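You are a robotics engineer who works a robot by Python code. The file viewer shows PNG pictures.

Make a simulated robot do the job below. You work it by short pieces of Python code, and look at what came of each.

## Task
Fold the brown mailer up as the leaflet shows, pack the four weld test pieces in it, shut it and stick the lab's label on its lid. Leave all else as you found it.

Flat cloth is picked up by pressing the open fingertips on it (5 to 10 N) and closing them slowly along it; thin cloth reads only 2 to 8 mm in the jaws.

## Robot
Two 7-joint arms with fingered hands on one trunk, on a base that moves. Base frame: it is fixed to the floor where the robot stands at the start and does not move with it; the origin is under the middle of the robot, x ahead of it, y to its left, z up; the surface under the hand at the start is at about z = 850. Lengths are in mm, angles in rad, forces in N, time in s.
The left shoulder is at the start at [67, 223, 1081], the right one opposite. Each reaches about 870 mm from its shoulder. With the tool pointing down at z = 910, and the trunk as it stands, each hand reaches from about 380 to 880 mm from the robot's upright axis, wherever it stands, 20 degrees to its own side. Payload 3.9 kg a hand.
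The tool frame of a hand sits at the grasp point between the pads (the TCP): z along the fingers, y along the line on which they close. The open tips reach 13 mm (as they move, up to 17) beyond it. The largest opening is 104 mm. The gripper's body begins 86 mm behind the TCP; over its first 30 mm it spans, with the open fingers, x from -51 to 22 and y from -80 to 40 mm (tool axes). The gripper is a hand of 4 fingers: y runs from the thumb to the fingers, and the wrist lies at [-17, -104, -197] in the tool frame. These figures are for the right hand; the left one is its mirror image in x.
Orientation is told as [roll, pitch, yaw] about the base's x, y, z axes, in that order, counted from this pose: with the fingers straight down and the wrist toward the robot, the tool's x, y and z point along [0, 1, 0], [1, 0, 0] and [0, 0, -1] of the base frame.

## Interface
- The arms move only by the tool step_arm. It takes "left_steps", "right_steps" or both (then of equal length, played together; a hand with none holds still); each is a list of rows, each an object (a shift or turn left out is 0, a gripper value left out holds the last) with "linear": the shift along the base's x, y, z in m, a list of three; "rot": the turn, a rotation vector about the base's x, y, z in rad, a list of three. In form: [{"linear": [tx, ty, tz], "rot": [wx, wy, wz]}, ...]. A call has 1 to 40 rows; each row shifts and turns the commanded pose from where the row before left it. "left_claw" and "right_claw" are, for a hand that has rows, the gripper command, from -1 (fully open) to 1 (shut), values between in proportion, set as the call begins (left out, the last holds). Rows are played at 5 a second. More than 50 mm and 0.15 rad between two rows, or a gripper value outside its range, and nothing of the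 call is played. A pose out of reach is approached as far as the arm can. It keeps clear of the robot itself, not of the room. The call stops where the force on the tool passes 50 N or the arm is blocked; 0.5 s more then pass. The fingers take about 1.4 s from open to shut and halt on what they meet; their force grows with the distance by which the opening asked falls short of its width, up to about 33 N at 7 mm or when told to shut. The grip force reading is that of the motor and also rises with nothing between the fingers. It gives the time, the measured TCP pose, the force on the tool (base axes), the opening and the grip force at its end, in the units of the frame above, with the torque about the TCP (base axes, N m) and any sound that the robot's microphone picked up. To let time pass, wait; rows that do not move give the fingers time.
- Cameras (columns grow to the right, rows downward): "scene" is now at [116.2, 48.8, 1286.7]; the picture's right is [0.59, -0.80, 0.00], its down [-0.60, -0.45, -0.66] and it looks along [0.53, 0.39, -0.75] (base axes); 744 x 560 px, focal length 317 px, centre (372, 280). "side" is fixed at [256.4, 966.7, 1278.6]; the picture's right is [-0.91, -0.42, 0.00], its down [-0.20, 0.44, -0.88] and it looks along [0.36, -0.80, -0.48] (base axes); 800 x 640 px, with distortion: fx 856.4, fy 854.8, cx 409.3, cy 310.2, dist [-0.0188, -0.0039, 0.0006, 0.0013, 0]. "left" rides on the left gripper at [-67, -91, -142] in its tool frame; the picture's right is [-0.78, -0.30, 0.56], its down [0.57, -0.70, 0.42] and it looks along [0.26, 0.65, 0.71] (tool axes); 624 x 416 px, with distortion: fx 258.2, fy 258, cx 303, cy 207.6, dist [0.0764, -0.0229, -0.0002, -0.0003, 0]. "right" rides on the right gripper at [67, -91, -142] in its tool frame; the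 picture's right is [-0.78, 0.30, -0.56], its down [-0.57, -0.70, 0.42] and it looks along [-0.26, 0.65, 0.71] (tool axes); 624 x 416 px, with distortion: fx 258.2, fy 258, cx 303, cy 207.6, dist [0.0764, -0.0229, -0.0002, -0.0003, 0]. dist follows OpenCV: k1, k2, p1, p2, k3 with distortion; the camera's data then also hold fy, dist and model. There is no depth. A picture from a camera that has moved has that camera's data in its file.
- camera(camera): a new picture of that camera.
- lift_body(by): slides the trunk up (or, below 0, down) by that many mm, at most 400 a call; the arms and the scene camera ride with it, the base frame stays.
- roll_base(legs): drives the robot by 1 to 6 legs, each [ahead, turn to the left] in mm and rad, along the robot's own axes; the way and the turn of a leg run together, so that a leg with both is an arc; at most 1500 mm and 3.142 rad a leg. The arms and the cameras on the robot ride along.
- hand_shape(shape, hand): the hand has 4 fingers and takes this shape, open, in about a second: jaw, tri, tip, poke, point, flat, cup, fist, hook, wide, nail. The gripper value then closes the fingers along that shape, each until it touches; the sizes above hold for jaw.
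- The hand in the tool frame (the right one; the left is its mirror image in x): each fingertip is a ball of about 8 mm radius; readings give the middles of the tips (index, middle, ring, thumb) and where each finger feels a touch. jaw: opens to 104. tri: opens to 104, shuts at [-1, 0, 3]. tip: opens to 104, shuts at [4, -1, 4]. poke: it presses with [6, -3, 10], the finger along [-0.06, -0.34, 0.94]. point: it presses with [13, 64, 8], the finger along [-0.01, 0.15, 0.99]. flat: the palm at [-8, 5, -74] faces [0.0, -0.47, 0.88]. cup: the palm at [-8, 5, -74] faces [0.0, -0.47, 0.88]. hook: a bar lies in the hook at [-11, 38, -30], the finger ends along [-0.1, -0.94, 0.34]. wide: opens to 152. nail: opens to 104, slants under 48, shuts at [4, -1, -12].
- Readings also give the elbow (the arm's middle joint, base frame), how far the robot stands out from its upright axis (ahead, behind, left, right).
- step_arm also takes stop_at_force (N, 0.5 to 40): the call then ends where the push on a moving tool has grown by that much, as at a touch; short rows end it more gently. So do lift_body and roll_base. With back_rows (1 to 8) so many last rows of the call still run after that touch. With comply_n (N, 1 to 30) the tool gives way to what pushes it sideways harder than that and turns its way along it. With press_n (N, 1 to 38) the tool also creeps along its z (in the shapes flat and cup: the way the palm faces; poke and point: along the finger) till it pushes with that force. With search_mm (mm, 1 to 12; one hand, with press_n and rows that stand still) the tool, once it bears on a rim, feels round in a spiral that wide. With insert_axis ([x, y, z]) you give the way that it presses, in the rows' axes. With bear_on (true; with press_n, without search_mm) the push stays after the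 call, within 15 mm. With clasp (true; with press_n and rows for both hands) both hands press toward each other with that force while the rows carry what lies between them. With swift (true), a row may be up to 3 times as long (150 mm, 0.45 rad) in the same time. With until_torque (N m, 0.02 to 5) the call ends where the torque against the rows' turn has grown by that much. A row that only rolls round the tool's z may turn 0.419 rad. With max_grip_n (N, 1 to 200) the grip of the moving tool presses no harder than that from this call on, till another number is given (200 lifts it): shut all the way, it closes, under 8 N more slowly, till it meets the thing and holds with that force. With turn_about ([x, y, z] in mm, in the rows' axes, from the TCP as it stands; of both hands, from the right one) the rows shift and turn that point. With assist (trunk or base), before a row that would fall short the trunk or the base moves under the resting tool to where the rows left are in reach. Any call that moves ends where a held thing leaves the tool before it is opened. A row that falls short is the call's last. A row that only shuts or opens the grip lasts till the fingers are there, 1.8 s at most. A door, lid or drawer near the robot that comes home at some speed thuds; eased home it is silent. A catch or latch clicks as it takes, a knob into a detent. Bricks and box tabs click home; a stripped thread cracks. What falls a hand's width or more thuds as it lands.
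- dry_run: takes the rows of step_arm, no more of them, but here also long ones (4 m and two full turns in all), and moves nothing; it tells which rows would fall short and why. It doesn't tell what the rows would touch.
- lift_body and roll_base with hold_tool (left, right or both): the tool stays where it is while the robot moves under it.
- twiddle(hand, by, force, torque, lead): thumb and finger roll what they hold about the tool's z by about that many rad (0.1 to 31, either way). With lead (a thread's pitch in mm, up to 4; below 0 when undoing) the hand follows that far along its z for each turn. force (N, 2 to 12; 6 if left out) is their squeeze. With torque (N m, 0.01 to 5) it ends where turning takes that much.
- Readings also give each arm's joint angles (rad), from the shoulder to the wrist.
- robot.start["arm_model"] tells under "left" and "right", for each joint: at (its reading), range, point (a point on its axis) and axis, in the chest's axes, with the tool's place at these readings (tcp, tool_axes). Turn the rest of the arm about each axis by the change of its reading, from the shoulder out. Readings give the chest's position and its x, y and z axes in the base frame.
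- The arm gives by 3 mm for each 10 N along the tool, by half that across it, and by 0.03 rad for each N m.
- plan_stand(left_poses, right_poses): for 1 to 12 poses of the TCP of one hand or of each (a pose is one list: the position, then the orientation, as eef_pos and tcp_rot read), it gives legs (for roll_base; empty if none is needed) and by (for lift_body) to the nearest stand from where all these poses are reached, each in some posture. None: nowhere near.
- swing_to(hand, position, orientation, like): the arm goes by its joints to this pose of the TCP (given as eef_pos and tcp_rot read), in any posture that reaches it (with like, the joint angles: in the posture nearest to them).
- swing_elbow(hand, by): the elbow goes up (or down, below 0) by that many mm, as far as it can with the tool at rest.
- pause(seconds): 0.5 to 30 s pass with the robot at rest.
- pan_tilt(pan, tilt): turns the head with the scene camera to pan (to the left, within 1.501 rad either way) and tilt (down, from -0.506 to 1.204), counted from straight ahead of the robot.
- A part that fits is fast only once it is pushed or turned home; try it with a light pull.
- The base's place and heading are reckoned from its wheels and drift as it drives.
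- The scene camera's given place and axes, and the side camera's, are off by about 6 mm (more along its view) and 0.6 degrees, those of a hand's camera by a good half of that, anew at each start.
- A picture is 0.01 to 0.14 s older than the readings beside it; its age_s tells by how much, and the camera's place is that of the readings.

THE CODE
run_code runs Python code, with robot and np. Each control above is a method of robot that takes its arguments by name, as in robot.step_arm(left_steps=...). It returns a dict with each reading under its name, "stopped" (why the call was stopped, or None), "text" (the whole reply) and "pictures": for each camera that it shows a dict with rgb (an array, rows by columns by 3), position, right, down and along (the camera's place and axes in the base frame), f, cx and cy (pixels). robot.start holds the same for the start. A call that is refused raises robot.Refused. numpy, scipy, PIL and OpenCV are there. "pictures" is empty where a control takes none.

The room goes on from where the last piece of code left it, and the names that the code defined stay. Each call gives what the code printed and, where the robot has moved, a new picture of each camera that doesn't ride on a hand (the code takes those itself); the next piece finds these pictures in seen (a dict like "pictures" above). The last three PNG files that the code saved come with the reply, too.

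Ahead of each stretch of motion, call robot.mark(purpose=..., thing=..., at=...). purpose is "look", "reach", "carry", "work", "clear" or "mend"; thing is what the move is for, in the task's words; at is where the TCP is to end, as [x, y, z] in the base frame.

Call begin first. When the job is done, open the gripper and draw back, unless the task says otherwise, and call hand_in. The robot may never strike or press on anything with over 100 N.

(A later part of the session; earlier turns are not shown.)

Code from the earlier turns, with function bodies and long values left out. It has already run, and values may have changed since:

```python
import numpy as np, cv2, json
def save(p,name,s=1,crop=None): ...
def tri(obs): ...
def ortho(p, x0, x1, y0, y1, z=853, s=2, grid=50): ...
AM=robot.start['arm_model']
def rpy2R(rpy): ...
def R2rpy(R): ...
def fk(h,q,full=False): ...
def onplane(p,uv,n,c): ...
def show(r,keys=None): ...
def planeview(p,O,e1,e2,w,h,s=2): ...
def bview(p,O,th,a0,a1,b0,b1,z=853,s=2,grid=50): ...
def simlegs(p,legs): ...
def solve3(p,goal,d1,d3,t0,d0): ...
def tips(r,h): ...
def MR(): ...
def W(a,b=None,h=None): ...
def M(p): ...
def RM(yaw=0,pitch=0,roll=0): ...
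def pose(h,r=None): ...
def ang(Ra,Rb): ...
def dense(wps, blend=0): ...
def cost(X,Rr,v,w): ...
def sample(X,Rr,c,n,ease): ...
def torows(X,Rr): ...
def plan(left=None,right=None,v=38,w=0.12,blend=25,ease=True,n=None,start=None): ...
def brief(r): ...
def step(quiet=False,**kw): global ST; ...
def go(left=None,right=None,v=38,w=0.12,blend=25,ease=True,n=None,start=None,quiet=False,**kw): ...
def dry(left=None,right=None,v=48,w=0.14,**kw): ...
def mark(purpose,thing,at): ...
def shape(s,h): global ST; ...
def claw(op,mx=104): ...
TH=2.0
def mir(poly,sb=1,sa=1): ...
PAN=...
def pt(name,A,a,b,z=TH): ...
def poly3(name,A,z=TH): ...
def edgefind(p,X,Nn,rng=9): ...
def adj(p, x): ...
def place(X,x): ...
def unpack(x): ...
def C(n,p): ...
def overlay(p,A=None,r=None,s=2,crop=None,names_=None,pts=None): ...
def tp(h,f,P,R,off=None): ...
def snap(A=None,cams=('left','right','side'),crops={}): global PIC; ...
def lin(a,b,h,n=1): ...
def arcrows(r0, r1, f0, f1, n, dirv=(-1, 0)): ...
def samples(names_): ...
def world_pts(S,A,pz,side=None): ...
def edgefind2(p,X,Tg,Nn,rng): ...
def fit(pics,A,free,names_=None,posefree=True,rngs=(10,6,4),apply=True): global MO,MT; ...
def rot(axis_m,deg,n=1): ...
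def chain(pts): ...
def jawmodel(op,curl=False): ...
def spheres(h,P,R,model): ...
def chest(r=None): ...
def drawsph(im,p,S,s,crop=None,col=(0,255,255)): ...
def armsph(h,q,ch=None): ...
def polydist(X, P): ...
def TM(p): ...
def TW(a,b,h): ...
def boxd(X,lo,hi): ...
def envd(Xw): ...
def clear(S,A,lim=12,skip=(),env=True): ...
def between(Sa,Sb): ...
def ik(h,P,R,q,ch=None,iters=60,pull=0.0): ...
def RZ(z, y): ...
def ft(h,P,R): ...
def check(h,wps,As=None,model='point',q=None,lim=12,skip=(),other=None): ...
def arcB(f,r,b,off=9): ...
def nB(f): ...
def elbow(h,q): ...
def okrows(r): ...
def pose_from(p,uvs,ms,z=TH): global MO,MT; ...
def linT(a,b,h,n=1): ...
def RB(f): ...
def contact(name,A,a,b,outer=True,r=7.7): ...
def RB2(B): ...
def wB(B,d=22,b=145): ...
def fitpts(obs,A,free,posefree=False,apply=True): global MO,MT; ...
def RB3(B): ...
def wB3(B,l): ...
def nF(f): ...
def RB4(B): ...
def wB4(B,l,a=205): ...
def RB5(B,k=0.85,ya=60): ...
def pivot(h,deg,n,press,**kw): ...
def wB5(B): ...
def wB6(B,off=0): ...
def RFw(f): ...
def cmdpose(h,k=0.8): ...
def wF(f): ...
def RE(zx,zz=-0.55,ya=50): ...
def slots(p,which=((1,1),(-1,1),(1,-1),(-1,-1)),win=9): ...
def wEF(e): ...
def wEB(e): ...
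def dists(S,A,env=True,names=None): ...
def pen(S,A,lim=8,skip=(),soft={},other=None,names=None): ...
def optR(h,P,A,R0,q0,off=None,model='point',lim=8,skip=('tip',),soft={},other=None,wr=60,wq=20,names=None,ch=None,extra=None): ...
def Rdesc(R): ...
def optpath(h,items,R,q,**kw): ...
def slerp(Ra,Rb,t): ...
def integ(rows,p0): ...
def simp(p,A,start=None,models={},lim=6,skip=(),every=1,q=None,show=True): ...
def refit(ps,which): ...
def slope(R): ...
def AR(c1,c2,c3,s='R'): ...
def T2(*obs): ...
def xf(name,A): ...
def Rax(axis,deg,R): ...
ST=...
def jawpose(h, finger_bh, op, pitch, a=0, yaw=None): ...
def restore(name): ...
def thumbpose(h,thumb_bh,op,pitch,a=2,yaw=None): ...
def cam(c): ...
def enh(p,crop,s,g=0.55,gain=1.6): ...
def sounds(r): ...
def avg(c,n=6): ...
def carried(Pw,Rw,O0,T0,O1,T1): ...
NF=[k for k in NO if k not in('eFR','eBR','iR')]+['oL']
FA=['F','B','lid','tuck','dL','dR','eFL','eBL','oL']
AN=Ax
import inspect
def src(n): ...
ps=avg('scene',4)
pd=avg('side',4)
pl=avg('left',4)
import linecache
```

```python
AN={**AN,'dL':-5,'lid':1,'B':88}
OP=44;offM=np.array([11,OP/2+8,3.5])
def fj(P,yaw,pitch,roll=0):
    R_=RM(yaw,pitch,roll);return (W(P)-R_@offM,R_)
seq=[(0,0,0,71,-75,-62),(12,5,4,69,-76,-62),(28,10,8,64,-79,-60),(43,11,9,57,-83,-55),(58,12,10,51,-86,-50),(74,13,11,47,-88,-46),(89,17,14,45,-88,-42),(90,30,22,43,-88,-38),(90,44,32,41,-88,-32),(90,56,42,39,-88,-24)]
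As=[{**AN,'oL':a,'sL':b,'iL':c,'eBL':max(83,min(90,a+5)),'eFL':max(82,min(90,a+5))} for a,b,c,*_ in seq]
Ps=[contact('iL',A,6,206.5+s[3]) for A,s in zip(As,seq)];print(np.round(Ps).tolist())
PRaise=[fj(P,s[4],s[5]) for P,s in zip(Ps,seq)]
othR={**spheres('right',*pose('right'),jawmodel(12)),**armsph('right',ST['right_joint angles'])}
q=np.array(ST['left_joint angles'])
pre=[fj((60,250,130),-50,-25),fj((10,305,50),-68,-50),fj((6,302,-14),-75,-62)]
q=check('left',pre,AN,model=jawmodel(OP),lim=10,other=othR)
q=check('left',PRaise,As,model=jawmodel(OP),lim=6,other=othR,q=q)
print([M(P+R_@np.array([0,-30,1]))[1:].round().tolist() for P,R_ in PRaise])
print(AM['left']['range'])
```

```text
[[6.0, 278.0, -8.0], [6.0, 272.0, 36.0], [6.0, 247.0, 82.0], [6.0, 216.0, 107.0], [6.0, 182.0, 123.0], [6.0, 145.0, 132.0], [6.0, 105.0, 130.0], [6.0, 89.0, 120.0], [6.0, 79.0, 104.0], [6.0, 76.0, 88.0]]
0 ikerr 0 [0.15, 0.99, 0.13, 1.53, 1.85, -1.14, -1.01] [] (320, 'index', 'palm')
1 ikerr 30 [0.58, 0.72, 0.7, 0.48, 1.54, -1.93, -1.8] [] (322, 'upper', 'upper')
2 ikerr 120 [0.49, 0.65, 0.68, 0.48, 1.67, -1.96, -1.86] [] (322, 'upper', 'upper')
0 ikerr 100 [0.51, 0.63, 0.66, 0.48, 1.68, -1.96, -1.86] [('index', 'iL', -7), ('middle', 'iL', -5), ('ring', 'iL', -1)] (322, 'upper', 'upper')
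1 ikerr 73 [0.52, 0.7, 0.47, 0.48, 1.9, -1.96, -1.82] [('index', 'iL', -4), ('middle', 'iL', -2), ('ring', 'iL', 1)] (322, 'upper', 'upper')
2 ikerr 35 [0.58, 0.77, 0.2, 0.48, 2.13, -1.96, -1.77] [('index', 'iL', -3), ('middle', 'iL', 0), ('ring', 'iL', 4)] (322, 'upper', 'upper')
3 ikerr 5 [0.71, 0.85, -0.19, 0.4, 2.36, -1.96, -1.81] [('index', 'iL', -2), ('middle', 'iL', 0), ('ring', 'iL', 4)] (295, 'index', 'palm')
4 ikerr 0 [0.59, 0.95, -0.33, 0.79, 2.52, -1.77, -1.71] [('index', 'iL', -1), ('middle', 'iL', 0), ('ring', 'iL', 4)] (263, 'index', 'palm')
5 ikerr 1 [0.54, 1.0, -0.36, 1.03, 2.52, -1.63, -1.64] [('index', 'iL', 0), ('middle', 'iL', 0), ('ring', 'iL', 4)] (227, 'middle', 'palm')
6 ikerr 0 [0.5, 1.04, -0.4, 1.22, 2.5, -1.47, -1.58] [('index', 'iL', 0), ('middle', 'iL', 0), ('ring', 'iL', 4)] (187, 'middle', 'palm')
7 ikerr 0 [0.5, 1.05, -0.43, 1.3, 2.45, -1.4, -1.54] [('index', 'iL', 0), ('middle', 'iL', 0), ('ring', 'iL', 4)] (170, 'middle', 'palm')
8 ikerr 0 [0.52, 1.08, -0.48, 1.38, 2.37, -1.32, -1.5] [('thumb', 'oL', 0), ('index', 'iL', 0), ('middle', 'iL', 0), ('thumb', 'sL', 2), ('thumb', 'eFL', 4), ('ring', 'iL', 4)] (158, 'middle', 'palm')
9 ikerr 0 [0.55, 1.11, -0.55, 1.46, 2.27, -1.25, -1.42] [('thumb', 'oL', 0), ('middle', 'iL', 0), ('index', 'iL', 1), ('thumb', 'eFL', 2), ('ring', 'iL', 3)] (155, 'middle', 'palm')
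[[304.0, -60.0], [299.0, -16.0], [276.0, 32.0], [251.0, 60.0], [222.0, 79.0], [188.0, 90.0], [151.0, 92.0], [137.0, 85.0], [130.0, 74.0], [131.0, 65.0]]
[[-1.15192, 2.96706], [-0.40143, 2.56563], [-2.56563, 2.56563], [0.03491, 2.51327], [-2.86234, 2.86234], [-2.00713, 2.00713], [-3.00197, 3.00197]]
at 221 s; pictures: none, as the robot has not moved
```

```python
def onface(h,name,A,a,b,R_,model,off,outer=True):
    # hand pose with the tip 'off' over flat point (a,b) of the panel, pushed along the normal till the hand just touches
    Rp,tp_=xf(name,A);nrm=MR()@Rp[:,2]*(1 if outer else -1)
    P=W(contact(name,A,a,b,outer))-R_@off-nrm*25
    for it in range(12):
        S=spheres(h,P,R_,model);best=(1e9,)
        for k,v in S.items():
            L_=(M(v[:,:3])-tp_)@Rp;d=np.hypot(polydist(L_[:,:2],PAN[name][3]),L_[:,2]-TH/2)-TH/2-v[:,3]
            j=d.argmin()
            if d[j]<best[0]: best=(d[j],k,j,len(v),L_[j,:2].round())
        P=P+nrm*best[0]
        if abs(best[0])<.2: break
    return (P,R_),best[1:]
JM=jawmodel(OP)
seq=[(0,0,0,-42,52,-20,-84,0),(12,5,4,-40,52,-27,-82,0),(28,10,8,-33,52,-42,-75,0),(43,11,9,-22,51,-57,-65,0),(58,12,10,-10,49,-72,-55,0),(74,13,11,-1,47,-83,-47,0),(89,17,14,4,45,-88,-42,0),(90,30,22,6,43,-88,-37,0),(90,44,32,6,41,-88,-31,0),(90,56,42,6,38.5,-88,-24,0)]
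As=[{**AN,'oL':a,'sL':b,'iL':c,'eBL':max(83,min(90,a+5)),'eFL':max(82,min(90,a+5))} for a,b,c,*_ in seq]
PRaise=[]
for A,s in zip(As,seq):
    T,info=onface('left','iL',A,s[3],206.5+s[4],RM(*s[5:]),JM,offM);PRaise.append(T);print(M(T[0]+T[1]@offM).round(),info)
q=np.array(ST['left_joint angles'])
pre=[fj((40,235,125),-28,-28),fj((-90,260,70),-20,-58),fj((-112,260,5),-18,-78),fj((-80,260,-24),-20,-84)]
q=check('left',pre,AN,model=JM,lim=14,other=othR)
q=check('left',PRaise,As,model=JM,lim=6,other=othR,q=q)
```

```text
[-42. 258. -20.] ('middle', np.int64(8), 17, array([-78., 272.]))
[-40. 260.  20.] ('index', np.int64(10), 17, array([-75., 256.]))
[-33. 246.  66.] ('index', np.int64(16), 17, array([-47., 248.]))
[-22. 222.  98.] ('index', np.int64(16), 17, array([-39., 253.]))
[-10. 188. 120.] ('index', np.int64(16), 17, array([-29., 255.]))
[ -1. 147. 132.] ('index', np.int64(16), 17, array([-21., 254.]))
[  4. 106. 130.] ('middle', np.int64(16), 17, array([  4., 251.]))
[  6.  89. 120.] ('middle', np.int64(16), 17, array([  6., 249.]))
[  6.  79. 104.] ('middle', np.int64(16), 17, array([  6., 248.]))
[ 6. 76. 88.] ('middle', np.int64(16), 17, array([  6., 245.]))
0 ikerr 0 [-0.2, 0.96, 0.16, 1.98, 1.4, -0.66, -0.45] [] (299, 'index', 'palm')
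1 ikerr 0 [-0.53, 0.29, 0.51, 1.93, 2.17, -0.82, -1.61] [] (323, 'upper', 'upper')
2 ikerr 0 [-0.28, 0.1, 0.69, 1.36, 2.42, -1.34, -2.08] [] (323, 'upper', 'upper')
3 ikerr 0 [-0.03, 0.2, 0.75, 0.9, 2.42, -1.56, -2.22] [] (323, 'upper', 'upper')
0 ikerr 0 [0.07, 0.24, 0.75, 0.8, 2.39, -1.54, -2.25] [('middle', 'iL', 0), ('ring', 'iL', 1), ('index', 'iL', 4)] (323, 'upper', 'upper')
1 ikerr 0 [-0.01, 0.26, 0.67, 1.04, 2.39, -1.46, -2.06] [('index', 'iL', 0), ('middle', 'iL', 3)] (323, 'upper', 'upper')
2 ikerr 0 [-0.04, 0.4, 0.56, 1.21, 2.35, -1.45, -1.79] [('index', 'iL', 0)] (315, 'index', 'index')
3 ikerr 0 [0.03, 0.57, 0.45, 1.26, 2.28, -1.5, -1.6] [('index', 'iL', 0)] (295, 'index', 'palm')
4 ikerr 0 [0.19, 0.7, 0.3, 1.23, 2.2, -1.62, -1.48] [('index', 'iL', 0), ('middle', 'iL', 5)] (266, 'index', 'palm')
5 ikerr 0 [0.33, 0.74, 0.17, 1.23, 2.12, -1.69, -1.42] [('index', 'iL', 0), ('middle', 'iL', 2)] (229, 'index', 'palm')
6 ikerr 0 [0.39, 0.73, 0.08, 1.29, 2.06, -1.68, -1.38] [('index', 'iL', 0), ('middle', 'iL', 0), ('ring', 'iL', 4)] (188, 'middle', 'palm')
7 ikerr 0 [0.38, 0.73, 0.03, 1.37, 2.0, -1.62, -1.35] [('middle', 'iL', 0), ('index', 'iL', 1), ('ring', 'iL', 4)] (170, 'middle', 'palm')
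8 ikerr 0 [0.37, 0.74, -0.03, 1.43, 1.92, -1.57, -1.31] [('thumb', 'oL', 0), ('middle', 'iL', 0), ('index', 'iL', 1), ('thumb', 'sL', 2), ('ring', 'iL', 4), ('thumb', 'eFL', 5)] (158, 'middle', 'palm')
9 ikerr 0 [0.38, 0.77, -0.09, 1.49, 1.83, -1.53, -1.27] [('middle', 'iL', 0), ('thumb', 'oL', 1), ('index', 'iL', 1), ('thumb', 'eFL', 3), ('ring', 'iL', 3)] (156, 'middle', 'palm')
at 221 s; pictures: none, as the robot has not moved
```

```python
T0=(PRaise[0][0]+[0,0,-8],PRaise[0][1])
pre=[fj((45,225,130),-28,-22),fj((-85,258,80),-20,-52),fj((-118,260,10),-18,-75),fj((-88,260,-28),-20,-84),T0]
p=plan(left=pre,v=40,w=0.135,blend=25)
simp(p,lambda t:{**AN,'dL':-45+40*min(1,t*6)},models={'left':lambda t:jawmodel(104-60*min(1,t*3)),'right':jawmodel(12)},lim=14)
t=robot.dry_run(**p)['text'];print(t[:200])
```

```text
0  l[74, 209, 134] [('index', 'dL', 5)] 
1  l[43, 219, 128] [] 
2  l[7, 230, 118] [] 
3  l[-23, 237, 103] [] 
4  l[-53, 243, 87] [] 
5  l[-83, 249, 72] [] 
6  l[-107, 254, 54] [] 
7  l[-117, 254, 30] [] 
8  l[-125, 254, 5] [] 
9  l[-125, 253, -21] [] 
10  l[-101, 252, -49] [] 
11  l[-70, 251, -57] [] 
12  l[-52, 250, -57] [('middle', 'iL', 7), ('ring', 'iL', 8), ('index', 'iL', 11)] 
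{'left': [0.1, 0.26, 0.77, 0.71, 2.37, -1.58, -2.28], 'right': [1.06, 0.65, -1.2, 1.46, 1.74, -0.94, -0.88]}
every row is in reach
left fingertips at the last pose, as now bent (base frame): [[328.0, 631.0, 854.0], [270.0, 666.0, 792.0], [269.0, 686.0, 789.0], [298.0, 631.0, 825.0]]
at 221 s; pictures: scene, side
```

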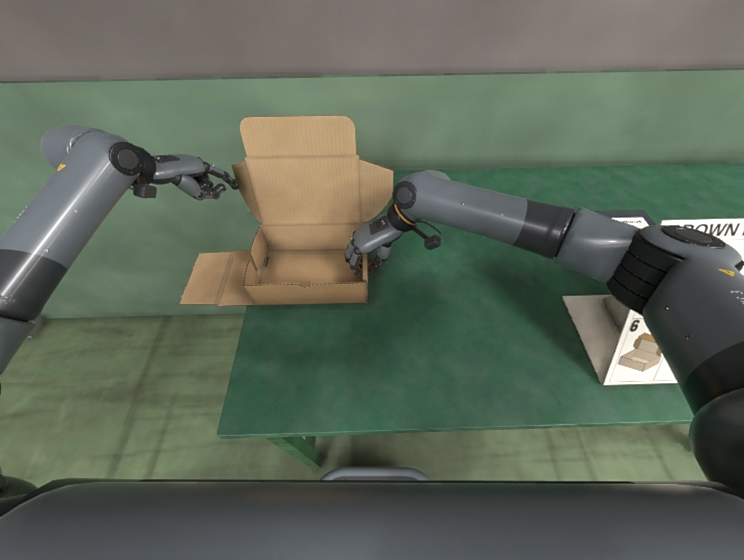

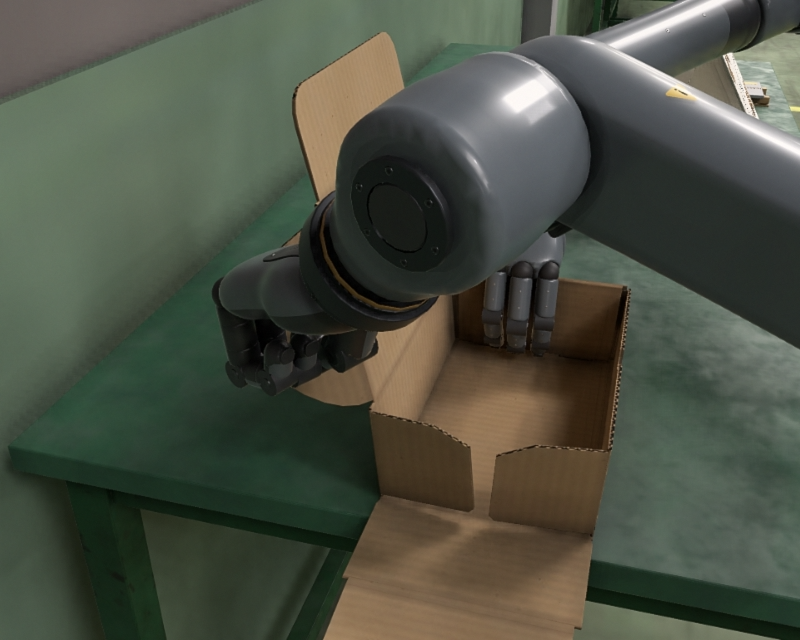

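```python
mark('reach','left side wall of the mailer',T0[0])
P0=pose('left')
r=shape('jaw','left')
p=plan(left=pre,v=36,w=0.125,blend=25)
r=step(left_claw=claw(OP),**p);print(sounds(r))
PA={c:avg(c,2) for c in('right','scene','side','left')}
Ax=fit([PA['side'],PA['scene'],PA['right'],PA['left']],AN,FA,names_=NF,rngs=(10,6,4))
save(overlay(PA['left'],Ax,ST,s=2),'l.png');save(overlay(PA['side'],Ax,ST,s=1.6),'s.png');save(overlay(PA['scene'],Ax,ST,s=4,crop=(130,100,430,400)),'sc.png')
```

```text
stopped: None | t 225.7 | chest z 1234.4
left M [-52.  249.4 -57.5] ypr [-19.7 -83.9  -0.3] F [-0.  -0.3 -0.5] T [-0.04, -0.02, 0.0] op 42.3 g 0.1 jaw
    tips [[-48.3, 238.9, -28.1], [-41.3, 257.7, -29.2], [-37.8, 278.6, -28.3], [-52.4, 249.6, -88.9]] q [0.1, 0.25, 0.79, 0.73, 2.35, -1.58, -2.27]
right M [   3.6 -129.9   13.3] ypr [94.5 -1.3 -0.2] F [-1.  -0.8 21.9] T [0.47, 0.29, 0.02] op 16.1 g 27.5 jaw
    tips [[-7.3, -107.3, 10.6], [13.3, -106.2, 10.4], [32.5, -106.4, 14.1], [3.1, -127.0, 14.4]] q [1.06, 0.65, -1.2, 1.46, 1.74, -0.94, -0.89]
  * right_touch [[10.9, 21.4, 7.7], [-11.6, 17.8, 6.0], [-31.6, 14.7, -0.1], [-1.2, 8.4, -0.3]]
  * left joints allow a turn about the tool's z of [1.047, -2.094]
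[]
shift [ 0.4 -1. ] turn -0.19 {'F': np.float64(86.8), 'B': np.float64(83.7), 'lid': np.float64(-0.8), 'tuck': np.float64(4.6), 'dL': np.float64(-17.0), 'dR': np.float64(0.6), 'eFL': np.float64(81.1), 'eBL': np.float64(82.6), 'oL': np.float64(2.4)} [(124, 0.27), (164, 0.29), (50, 0.33), (33, 1.4)]
at 226 s; pictures: scene, side, l.png, s.png, sc.png
```

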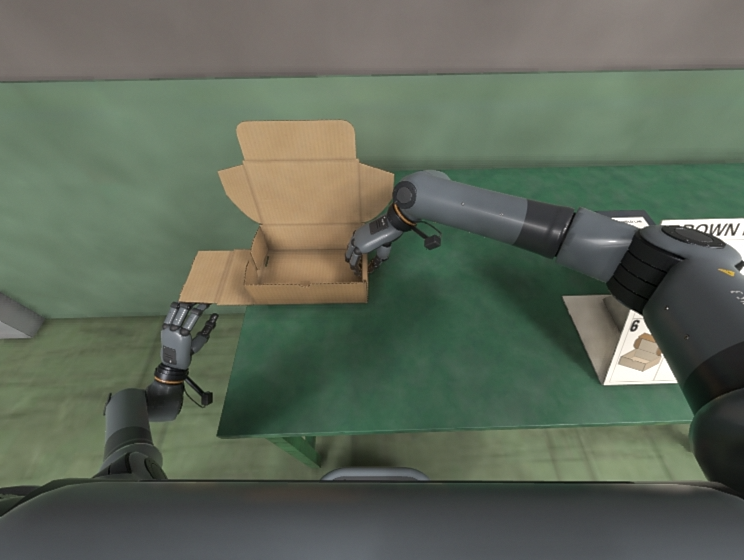

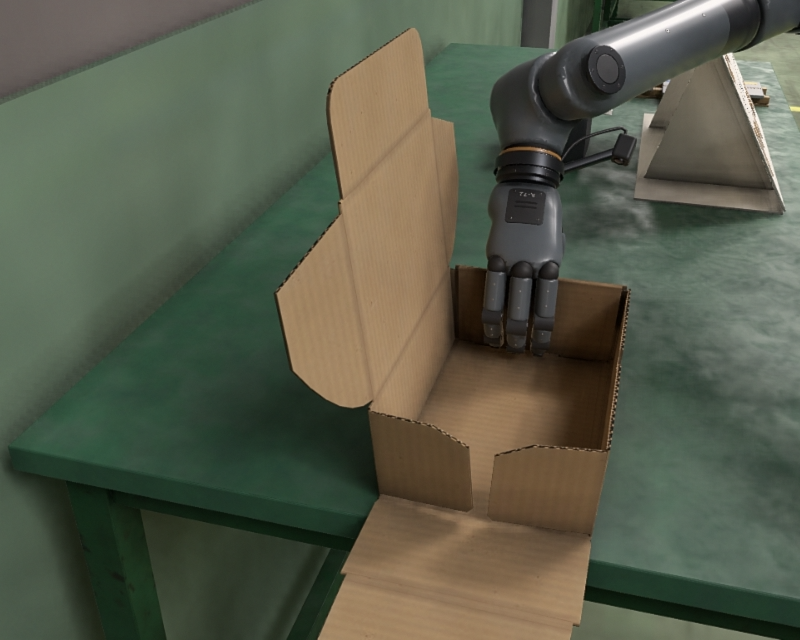

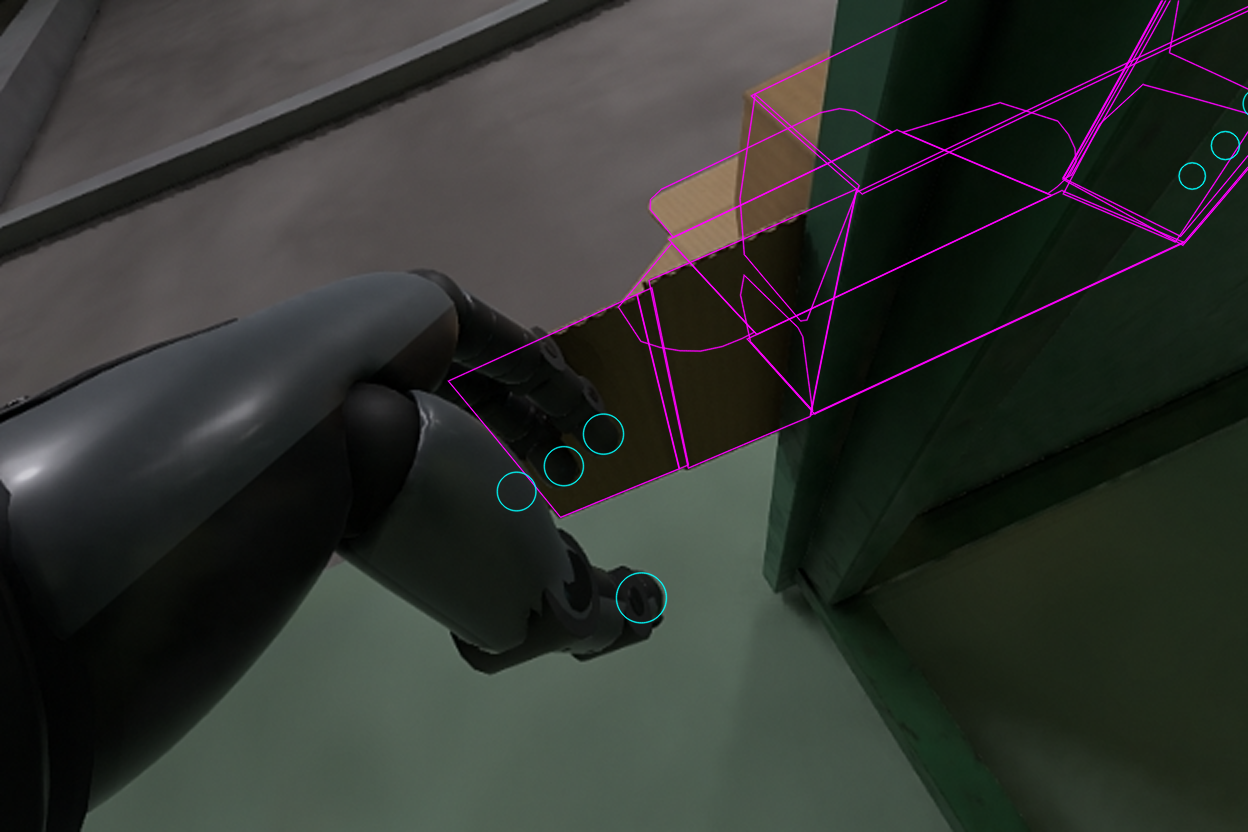

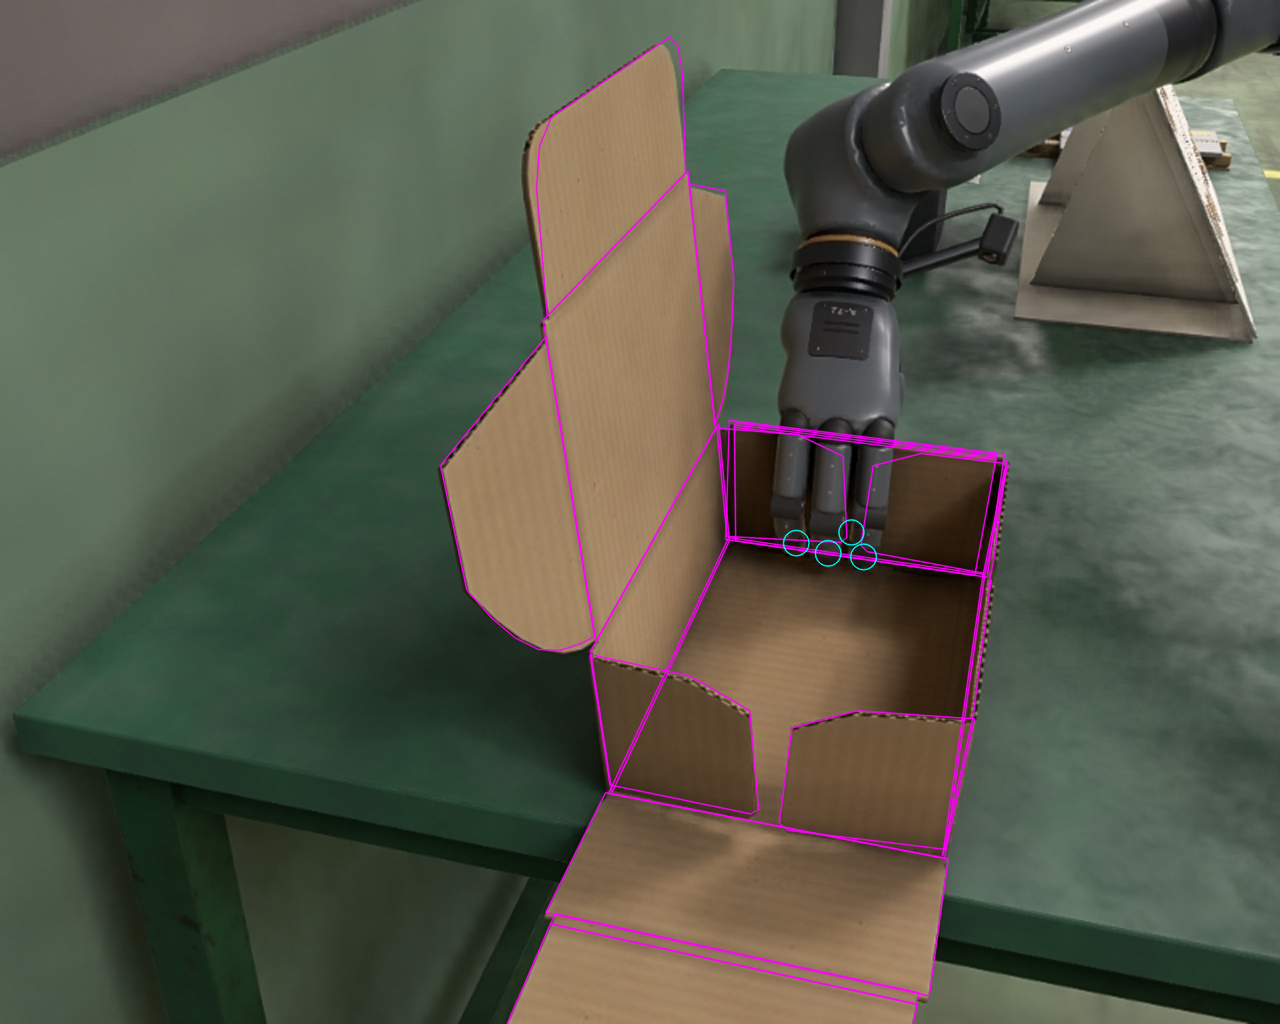

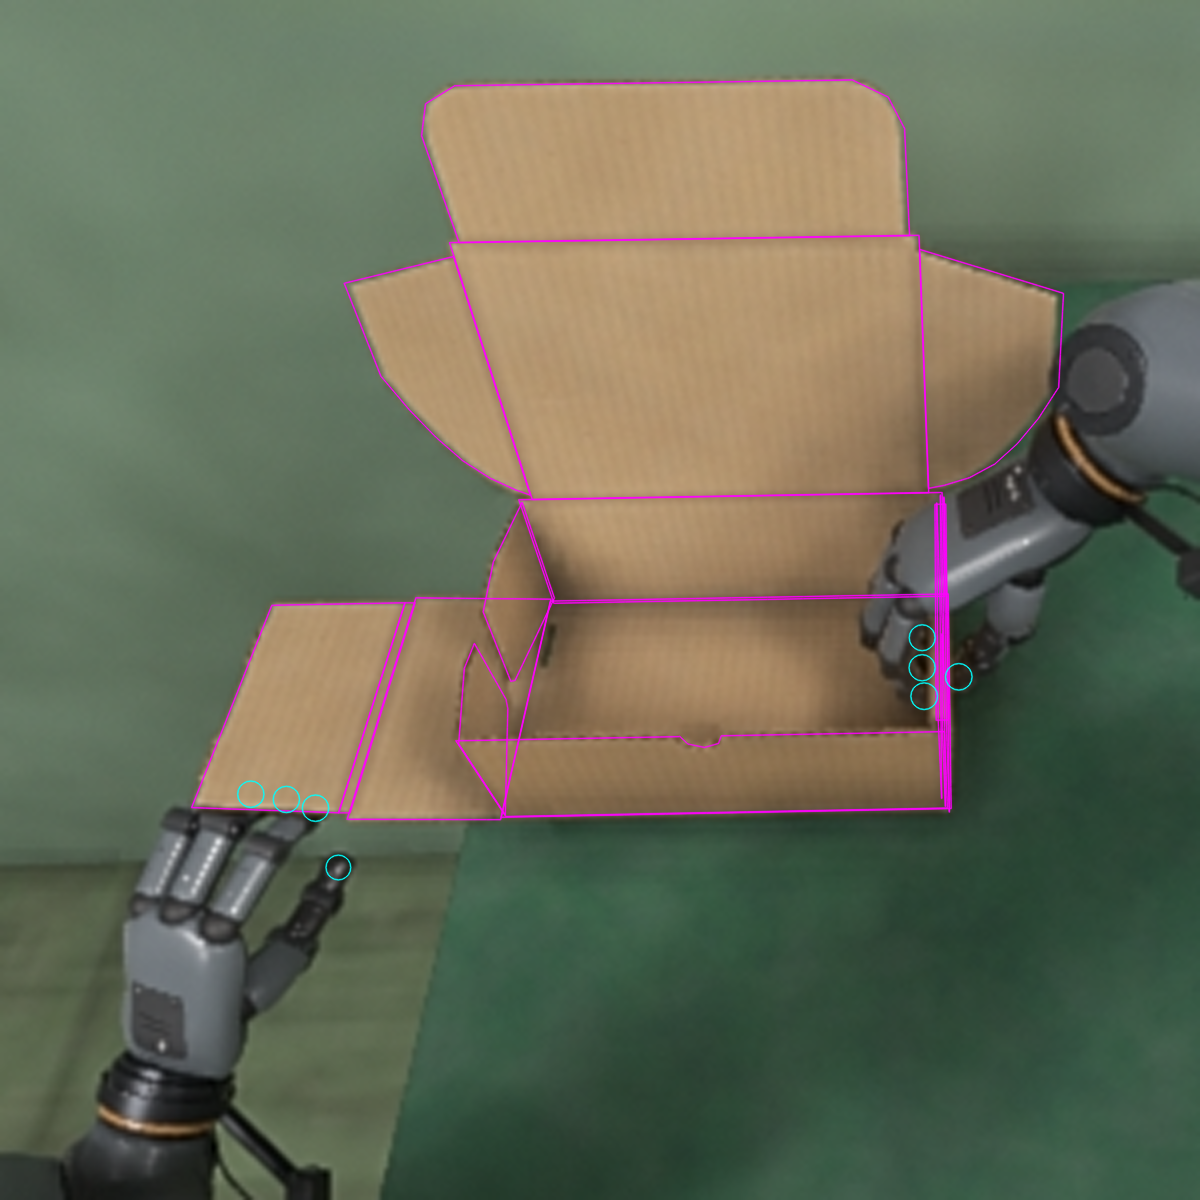

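```python
AN={**Ax,'tuck':2,'oL':0}
seq=[(12,5,4,-40,52,-27,-82,0),(28,10,8,-33,52,-42,-75,0),(43,11,9,-22,51,-57,-65,0),(58,12,10,-10,49,-72,-55,0),(74,13,11,-1,45,-83,-50,0),(89,17,14,4,42,-88,-47,0),(90,30,22,6,39,-88,-44,0),(90,44,32,6,38,-88,-36,0),(90,56,42,6,38.5,-88,-24,0)]
def mkRaise():
    global As,PRaise
    As=[{**AN,'oL':a,'sL':b,'iL':c,'eBL':max(83,min(90,a+5)),'eFL':max(82,min(90,a+5))} for a,b,c,*_ in seq]
    PRaise=[onface('left','iL',A,s[3],206.5+s[4],RM(*s[5:]),JM,offM)[0] for A,s in zip(As,seq)]
mkRaise()
print([M(P+R_@np.array([0,-30,1]))[1:].round().tolist() for P,R_ in PRaise])
p=plan(left=PRaise[:4],v=24,w=0.1,blend=12)
t=robot.dry_run(**p)['text'];print(len(p['left_steps']),t[:60])
if t.startswith('every row'):
    mark('work','left side wall of the mailer',PRaise[3][0])
    r=step(**p);print(sounds(r))
    PA={c:avg(c,2) for c in('right','scene','side','left')}
    save(overlay(PA['left'],As[3],ST,s=2),'l.png');save(overlay(PA['side'],As[3],ST,s=1.6),'s.png');save(overlay(PA['scene'],As[3],ST,s=4,crop=(130,100,430,400)),'sc.png')
```

```text
[[255.0, -39.0], [250.0, 9.0], [239.0, 44.0], [219.0, 73.0], [186.0, 86.0], [150.0, 86.0], [137.0, 78.0], [131.0, 70.0], [132.0, 66.0]]
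13 every row is in reach
left fingertips at the last pose, as n
stopped: None | t 228.7 | chest z 1235.1
left M [-28.5 205.4  96.7] ypr [-72.  -54.8   0.3] F [-0.5  1.2  0.7] T [0.01, -0.02, -0.02] op 44.7 g 0.0 jaw
    tips [[-31.7, 183.2, 119.3], [-12.2, 189.7, 119.0], [7.5, 199.3, 120.8], [-33.2, 220.3, 69.5]] q [0.19, 0.66, 0.35, 1.24, 2.15, -1.65, -1.46]
right M [   3.8 -128.8   13.3] ypr [94.7 -1.3 -0.2] F [-2.3  0.8 21. ] T [0.45, 0.33, -0.02] op 15.8 g 28.5 jaw
    tips [[-7.2, -106.3, 10.6], [13.4, -105.1, 10.4], [32.6, -105.2, 14.1], [3.3, -126.0, 14.4]] q [1.06, 0.65, -1.2, 1.45, 1.74, -0.94, -0.89]
  * left_touch [[-14.6, 37.3, 7.2], None, None, None]
  * right_touch [[10.6, 21.4, 6.7], [-11.0, 18.2, 5.3], [-30.9, 14.4, -0.6], [-0.5, 8.7, 0.4]]
  * left joints allow a turn about the tool's z of [1.571, -1.396]
[]
at 229 s; pictures: scene, side, l.png, s.png, sc.png
```

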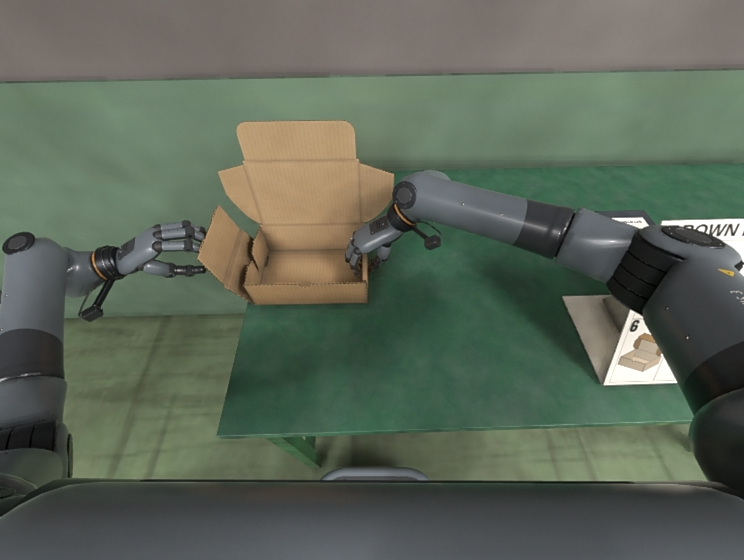

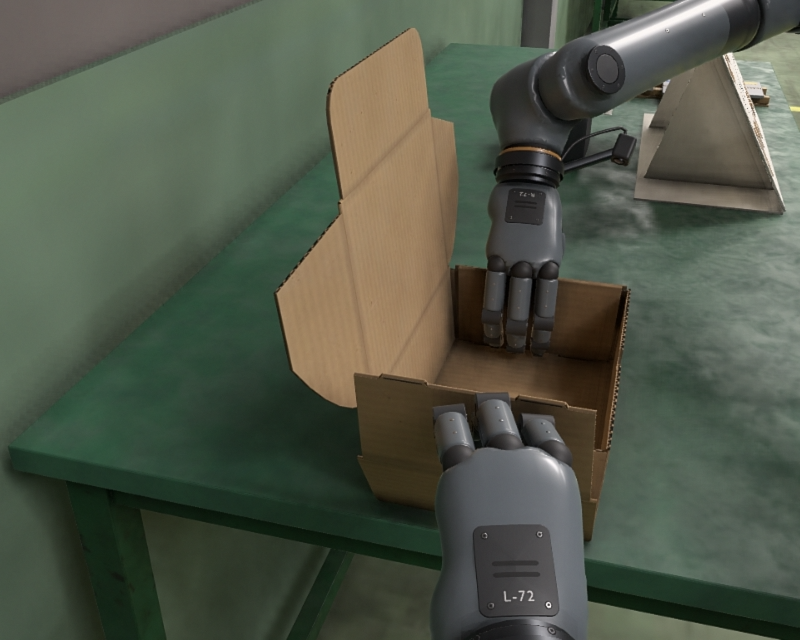

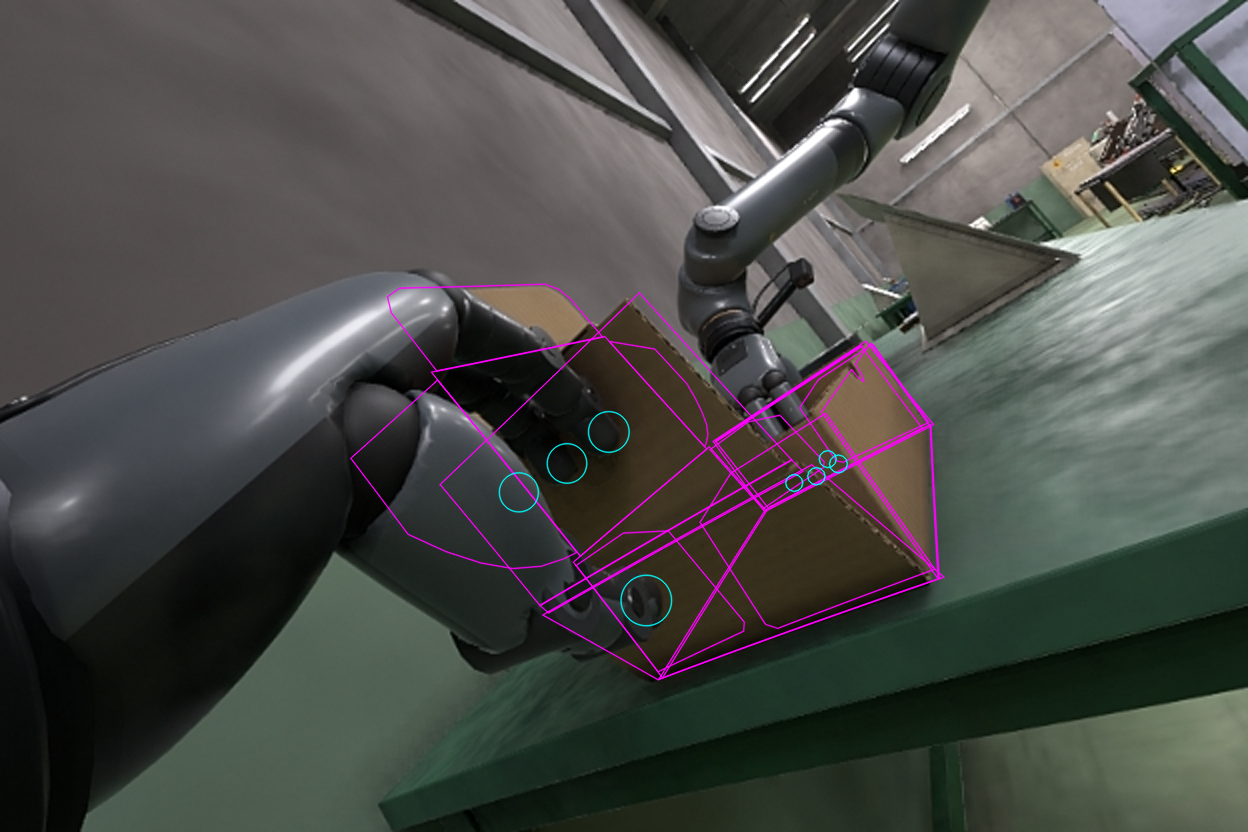

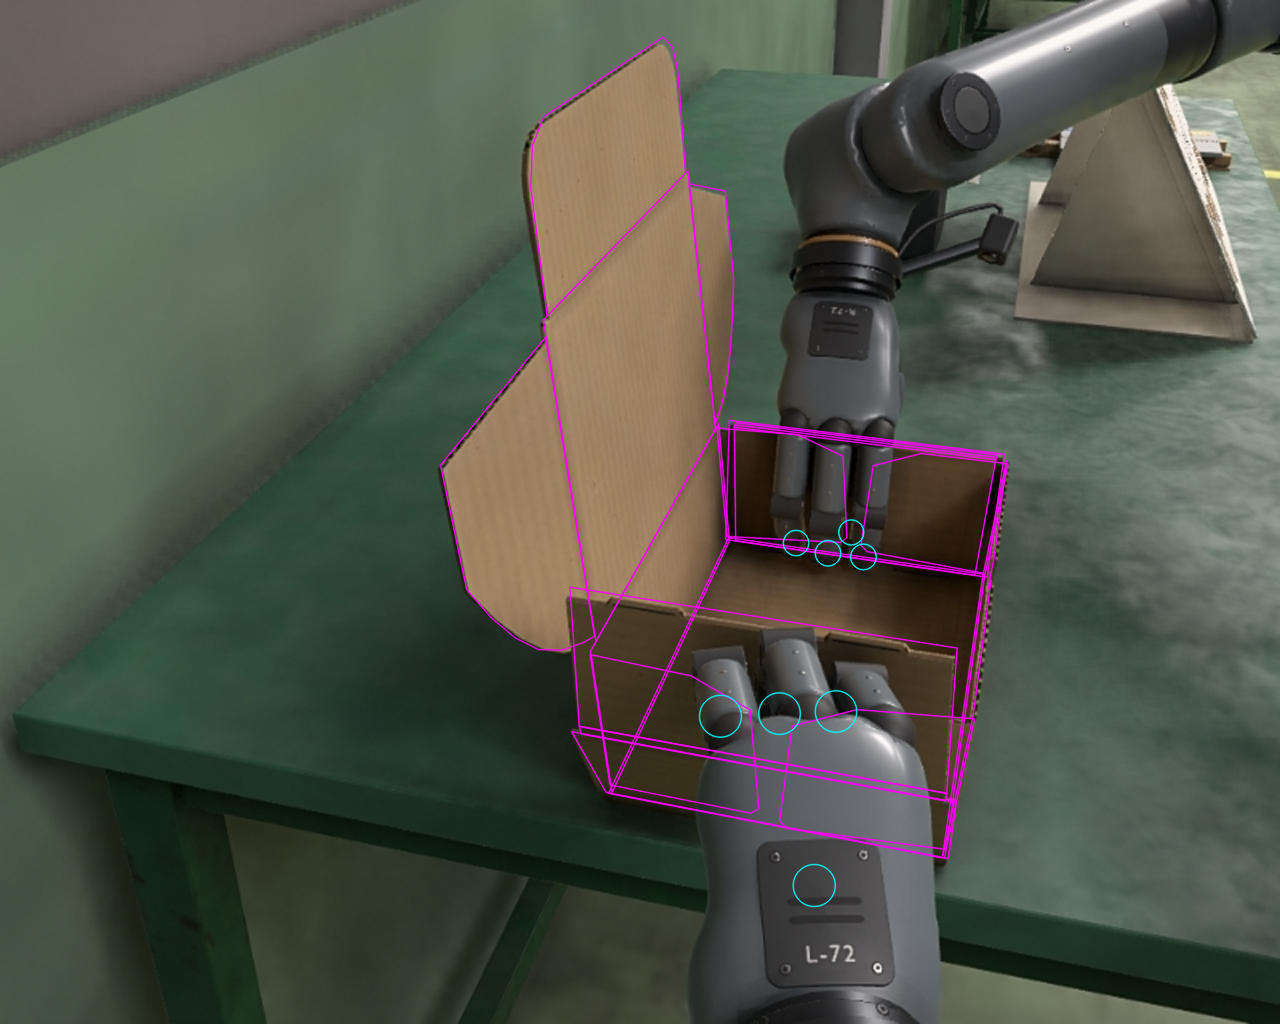

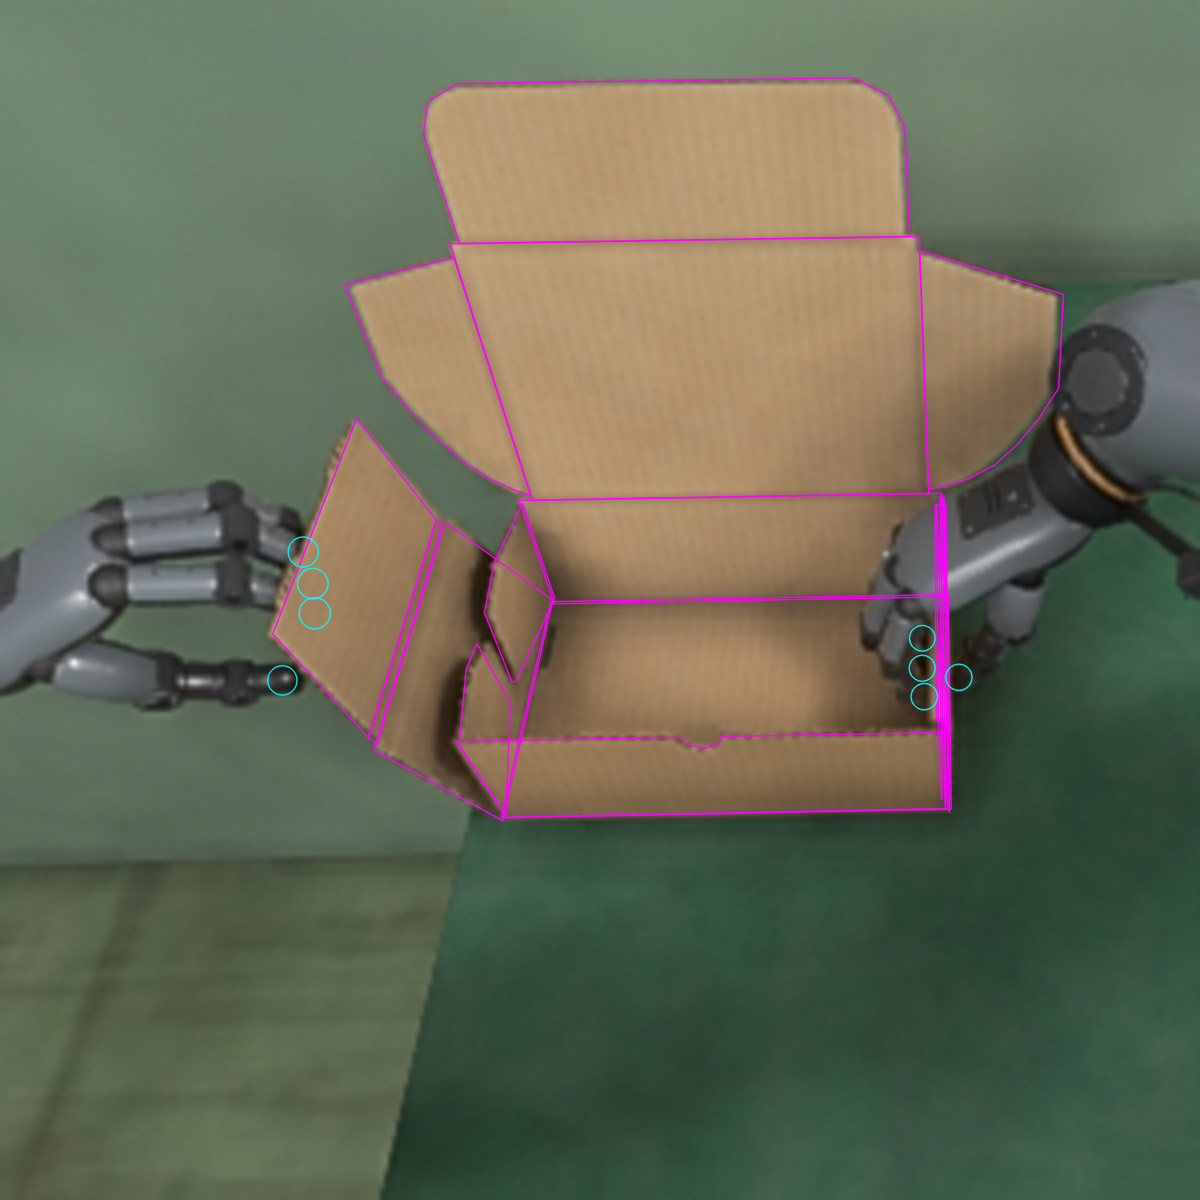

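```python
p=plan(left=PRaise[4:],v=20,w=0.09,blend=8)
t=robot.dry_run(**p)['text'];print(len(p['left_steps']),t[:60])
if t.startswith('every row'):
    mark('work','left side wall and inner wall of the mailer',PRaise[-1][0])
    r=step(**p);print(sounds(r))
    PA={c:avg(c,2) for c in('right','scene','side','left')}
    save(overlay(PA['left'],As[-1],ST,s=2),'l.png');save(overlay(PA['right'],As[-1],ST,s=2),'r.png');save(overlay(PA['scene'],As[-1],ST,s=5,crop=(170,170,430,340)),'sc.png')
```

```text
11 every row is in reach
left fingertips at the last pose, as n
stopped: None | t 231.3 | chest z 1234.9
left M [ -5.3 105.1  80.2] ypr [-87.9 -24.1  -0.4] F [0.1 1.  2.1] T [-0.02, -0.05, 0.01] op 43.9 g 0.0 jaw
    tips [[-14.1, 76.0, 89.4], [7.2, 76.9, 88.5], [28.0, 79.3, 91.8], [-6.2, 132.5, 64.8]] q [0.39, 0.72, -0.05, 1.48, 1.78, -1.58, -1.25]
right M [   3.8 -128.8   13.3] ypr [94.6 -1.2 -0.2] F [-1.6 -1.  21.3] T [0.5, 0.28, -0.01] op 15.8 g 27.4 jaw
    tips [[-7.1, -106.3, 10.6], [13.4, -105.1, 10.4], [32.6, -105.3, 14.1], [3.3, -126.0, 14.4]] q [1.06, 0.65, -1.2, 1.46, 1.74, -0.95, -0.88]
  * left_touch [None, [14.2, 28.2, 13.4], None, [0.0, -23.8, 5.5]]
  * right_touch [[10.7, 21.7, 7.8], [-10.8, 16.8, 4.8], [-31.1, 14.5, 0.0], [0.0, 7.5, 0.2]]
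  * left joints allow a turn about the tool's z of [2.094, -3.84]
[]
at 231 s; pictures: scene, side, l.png, r.png, sc.png
```

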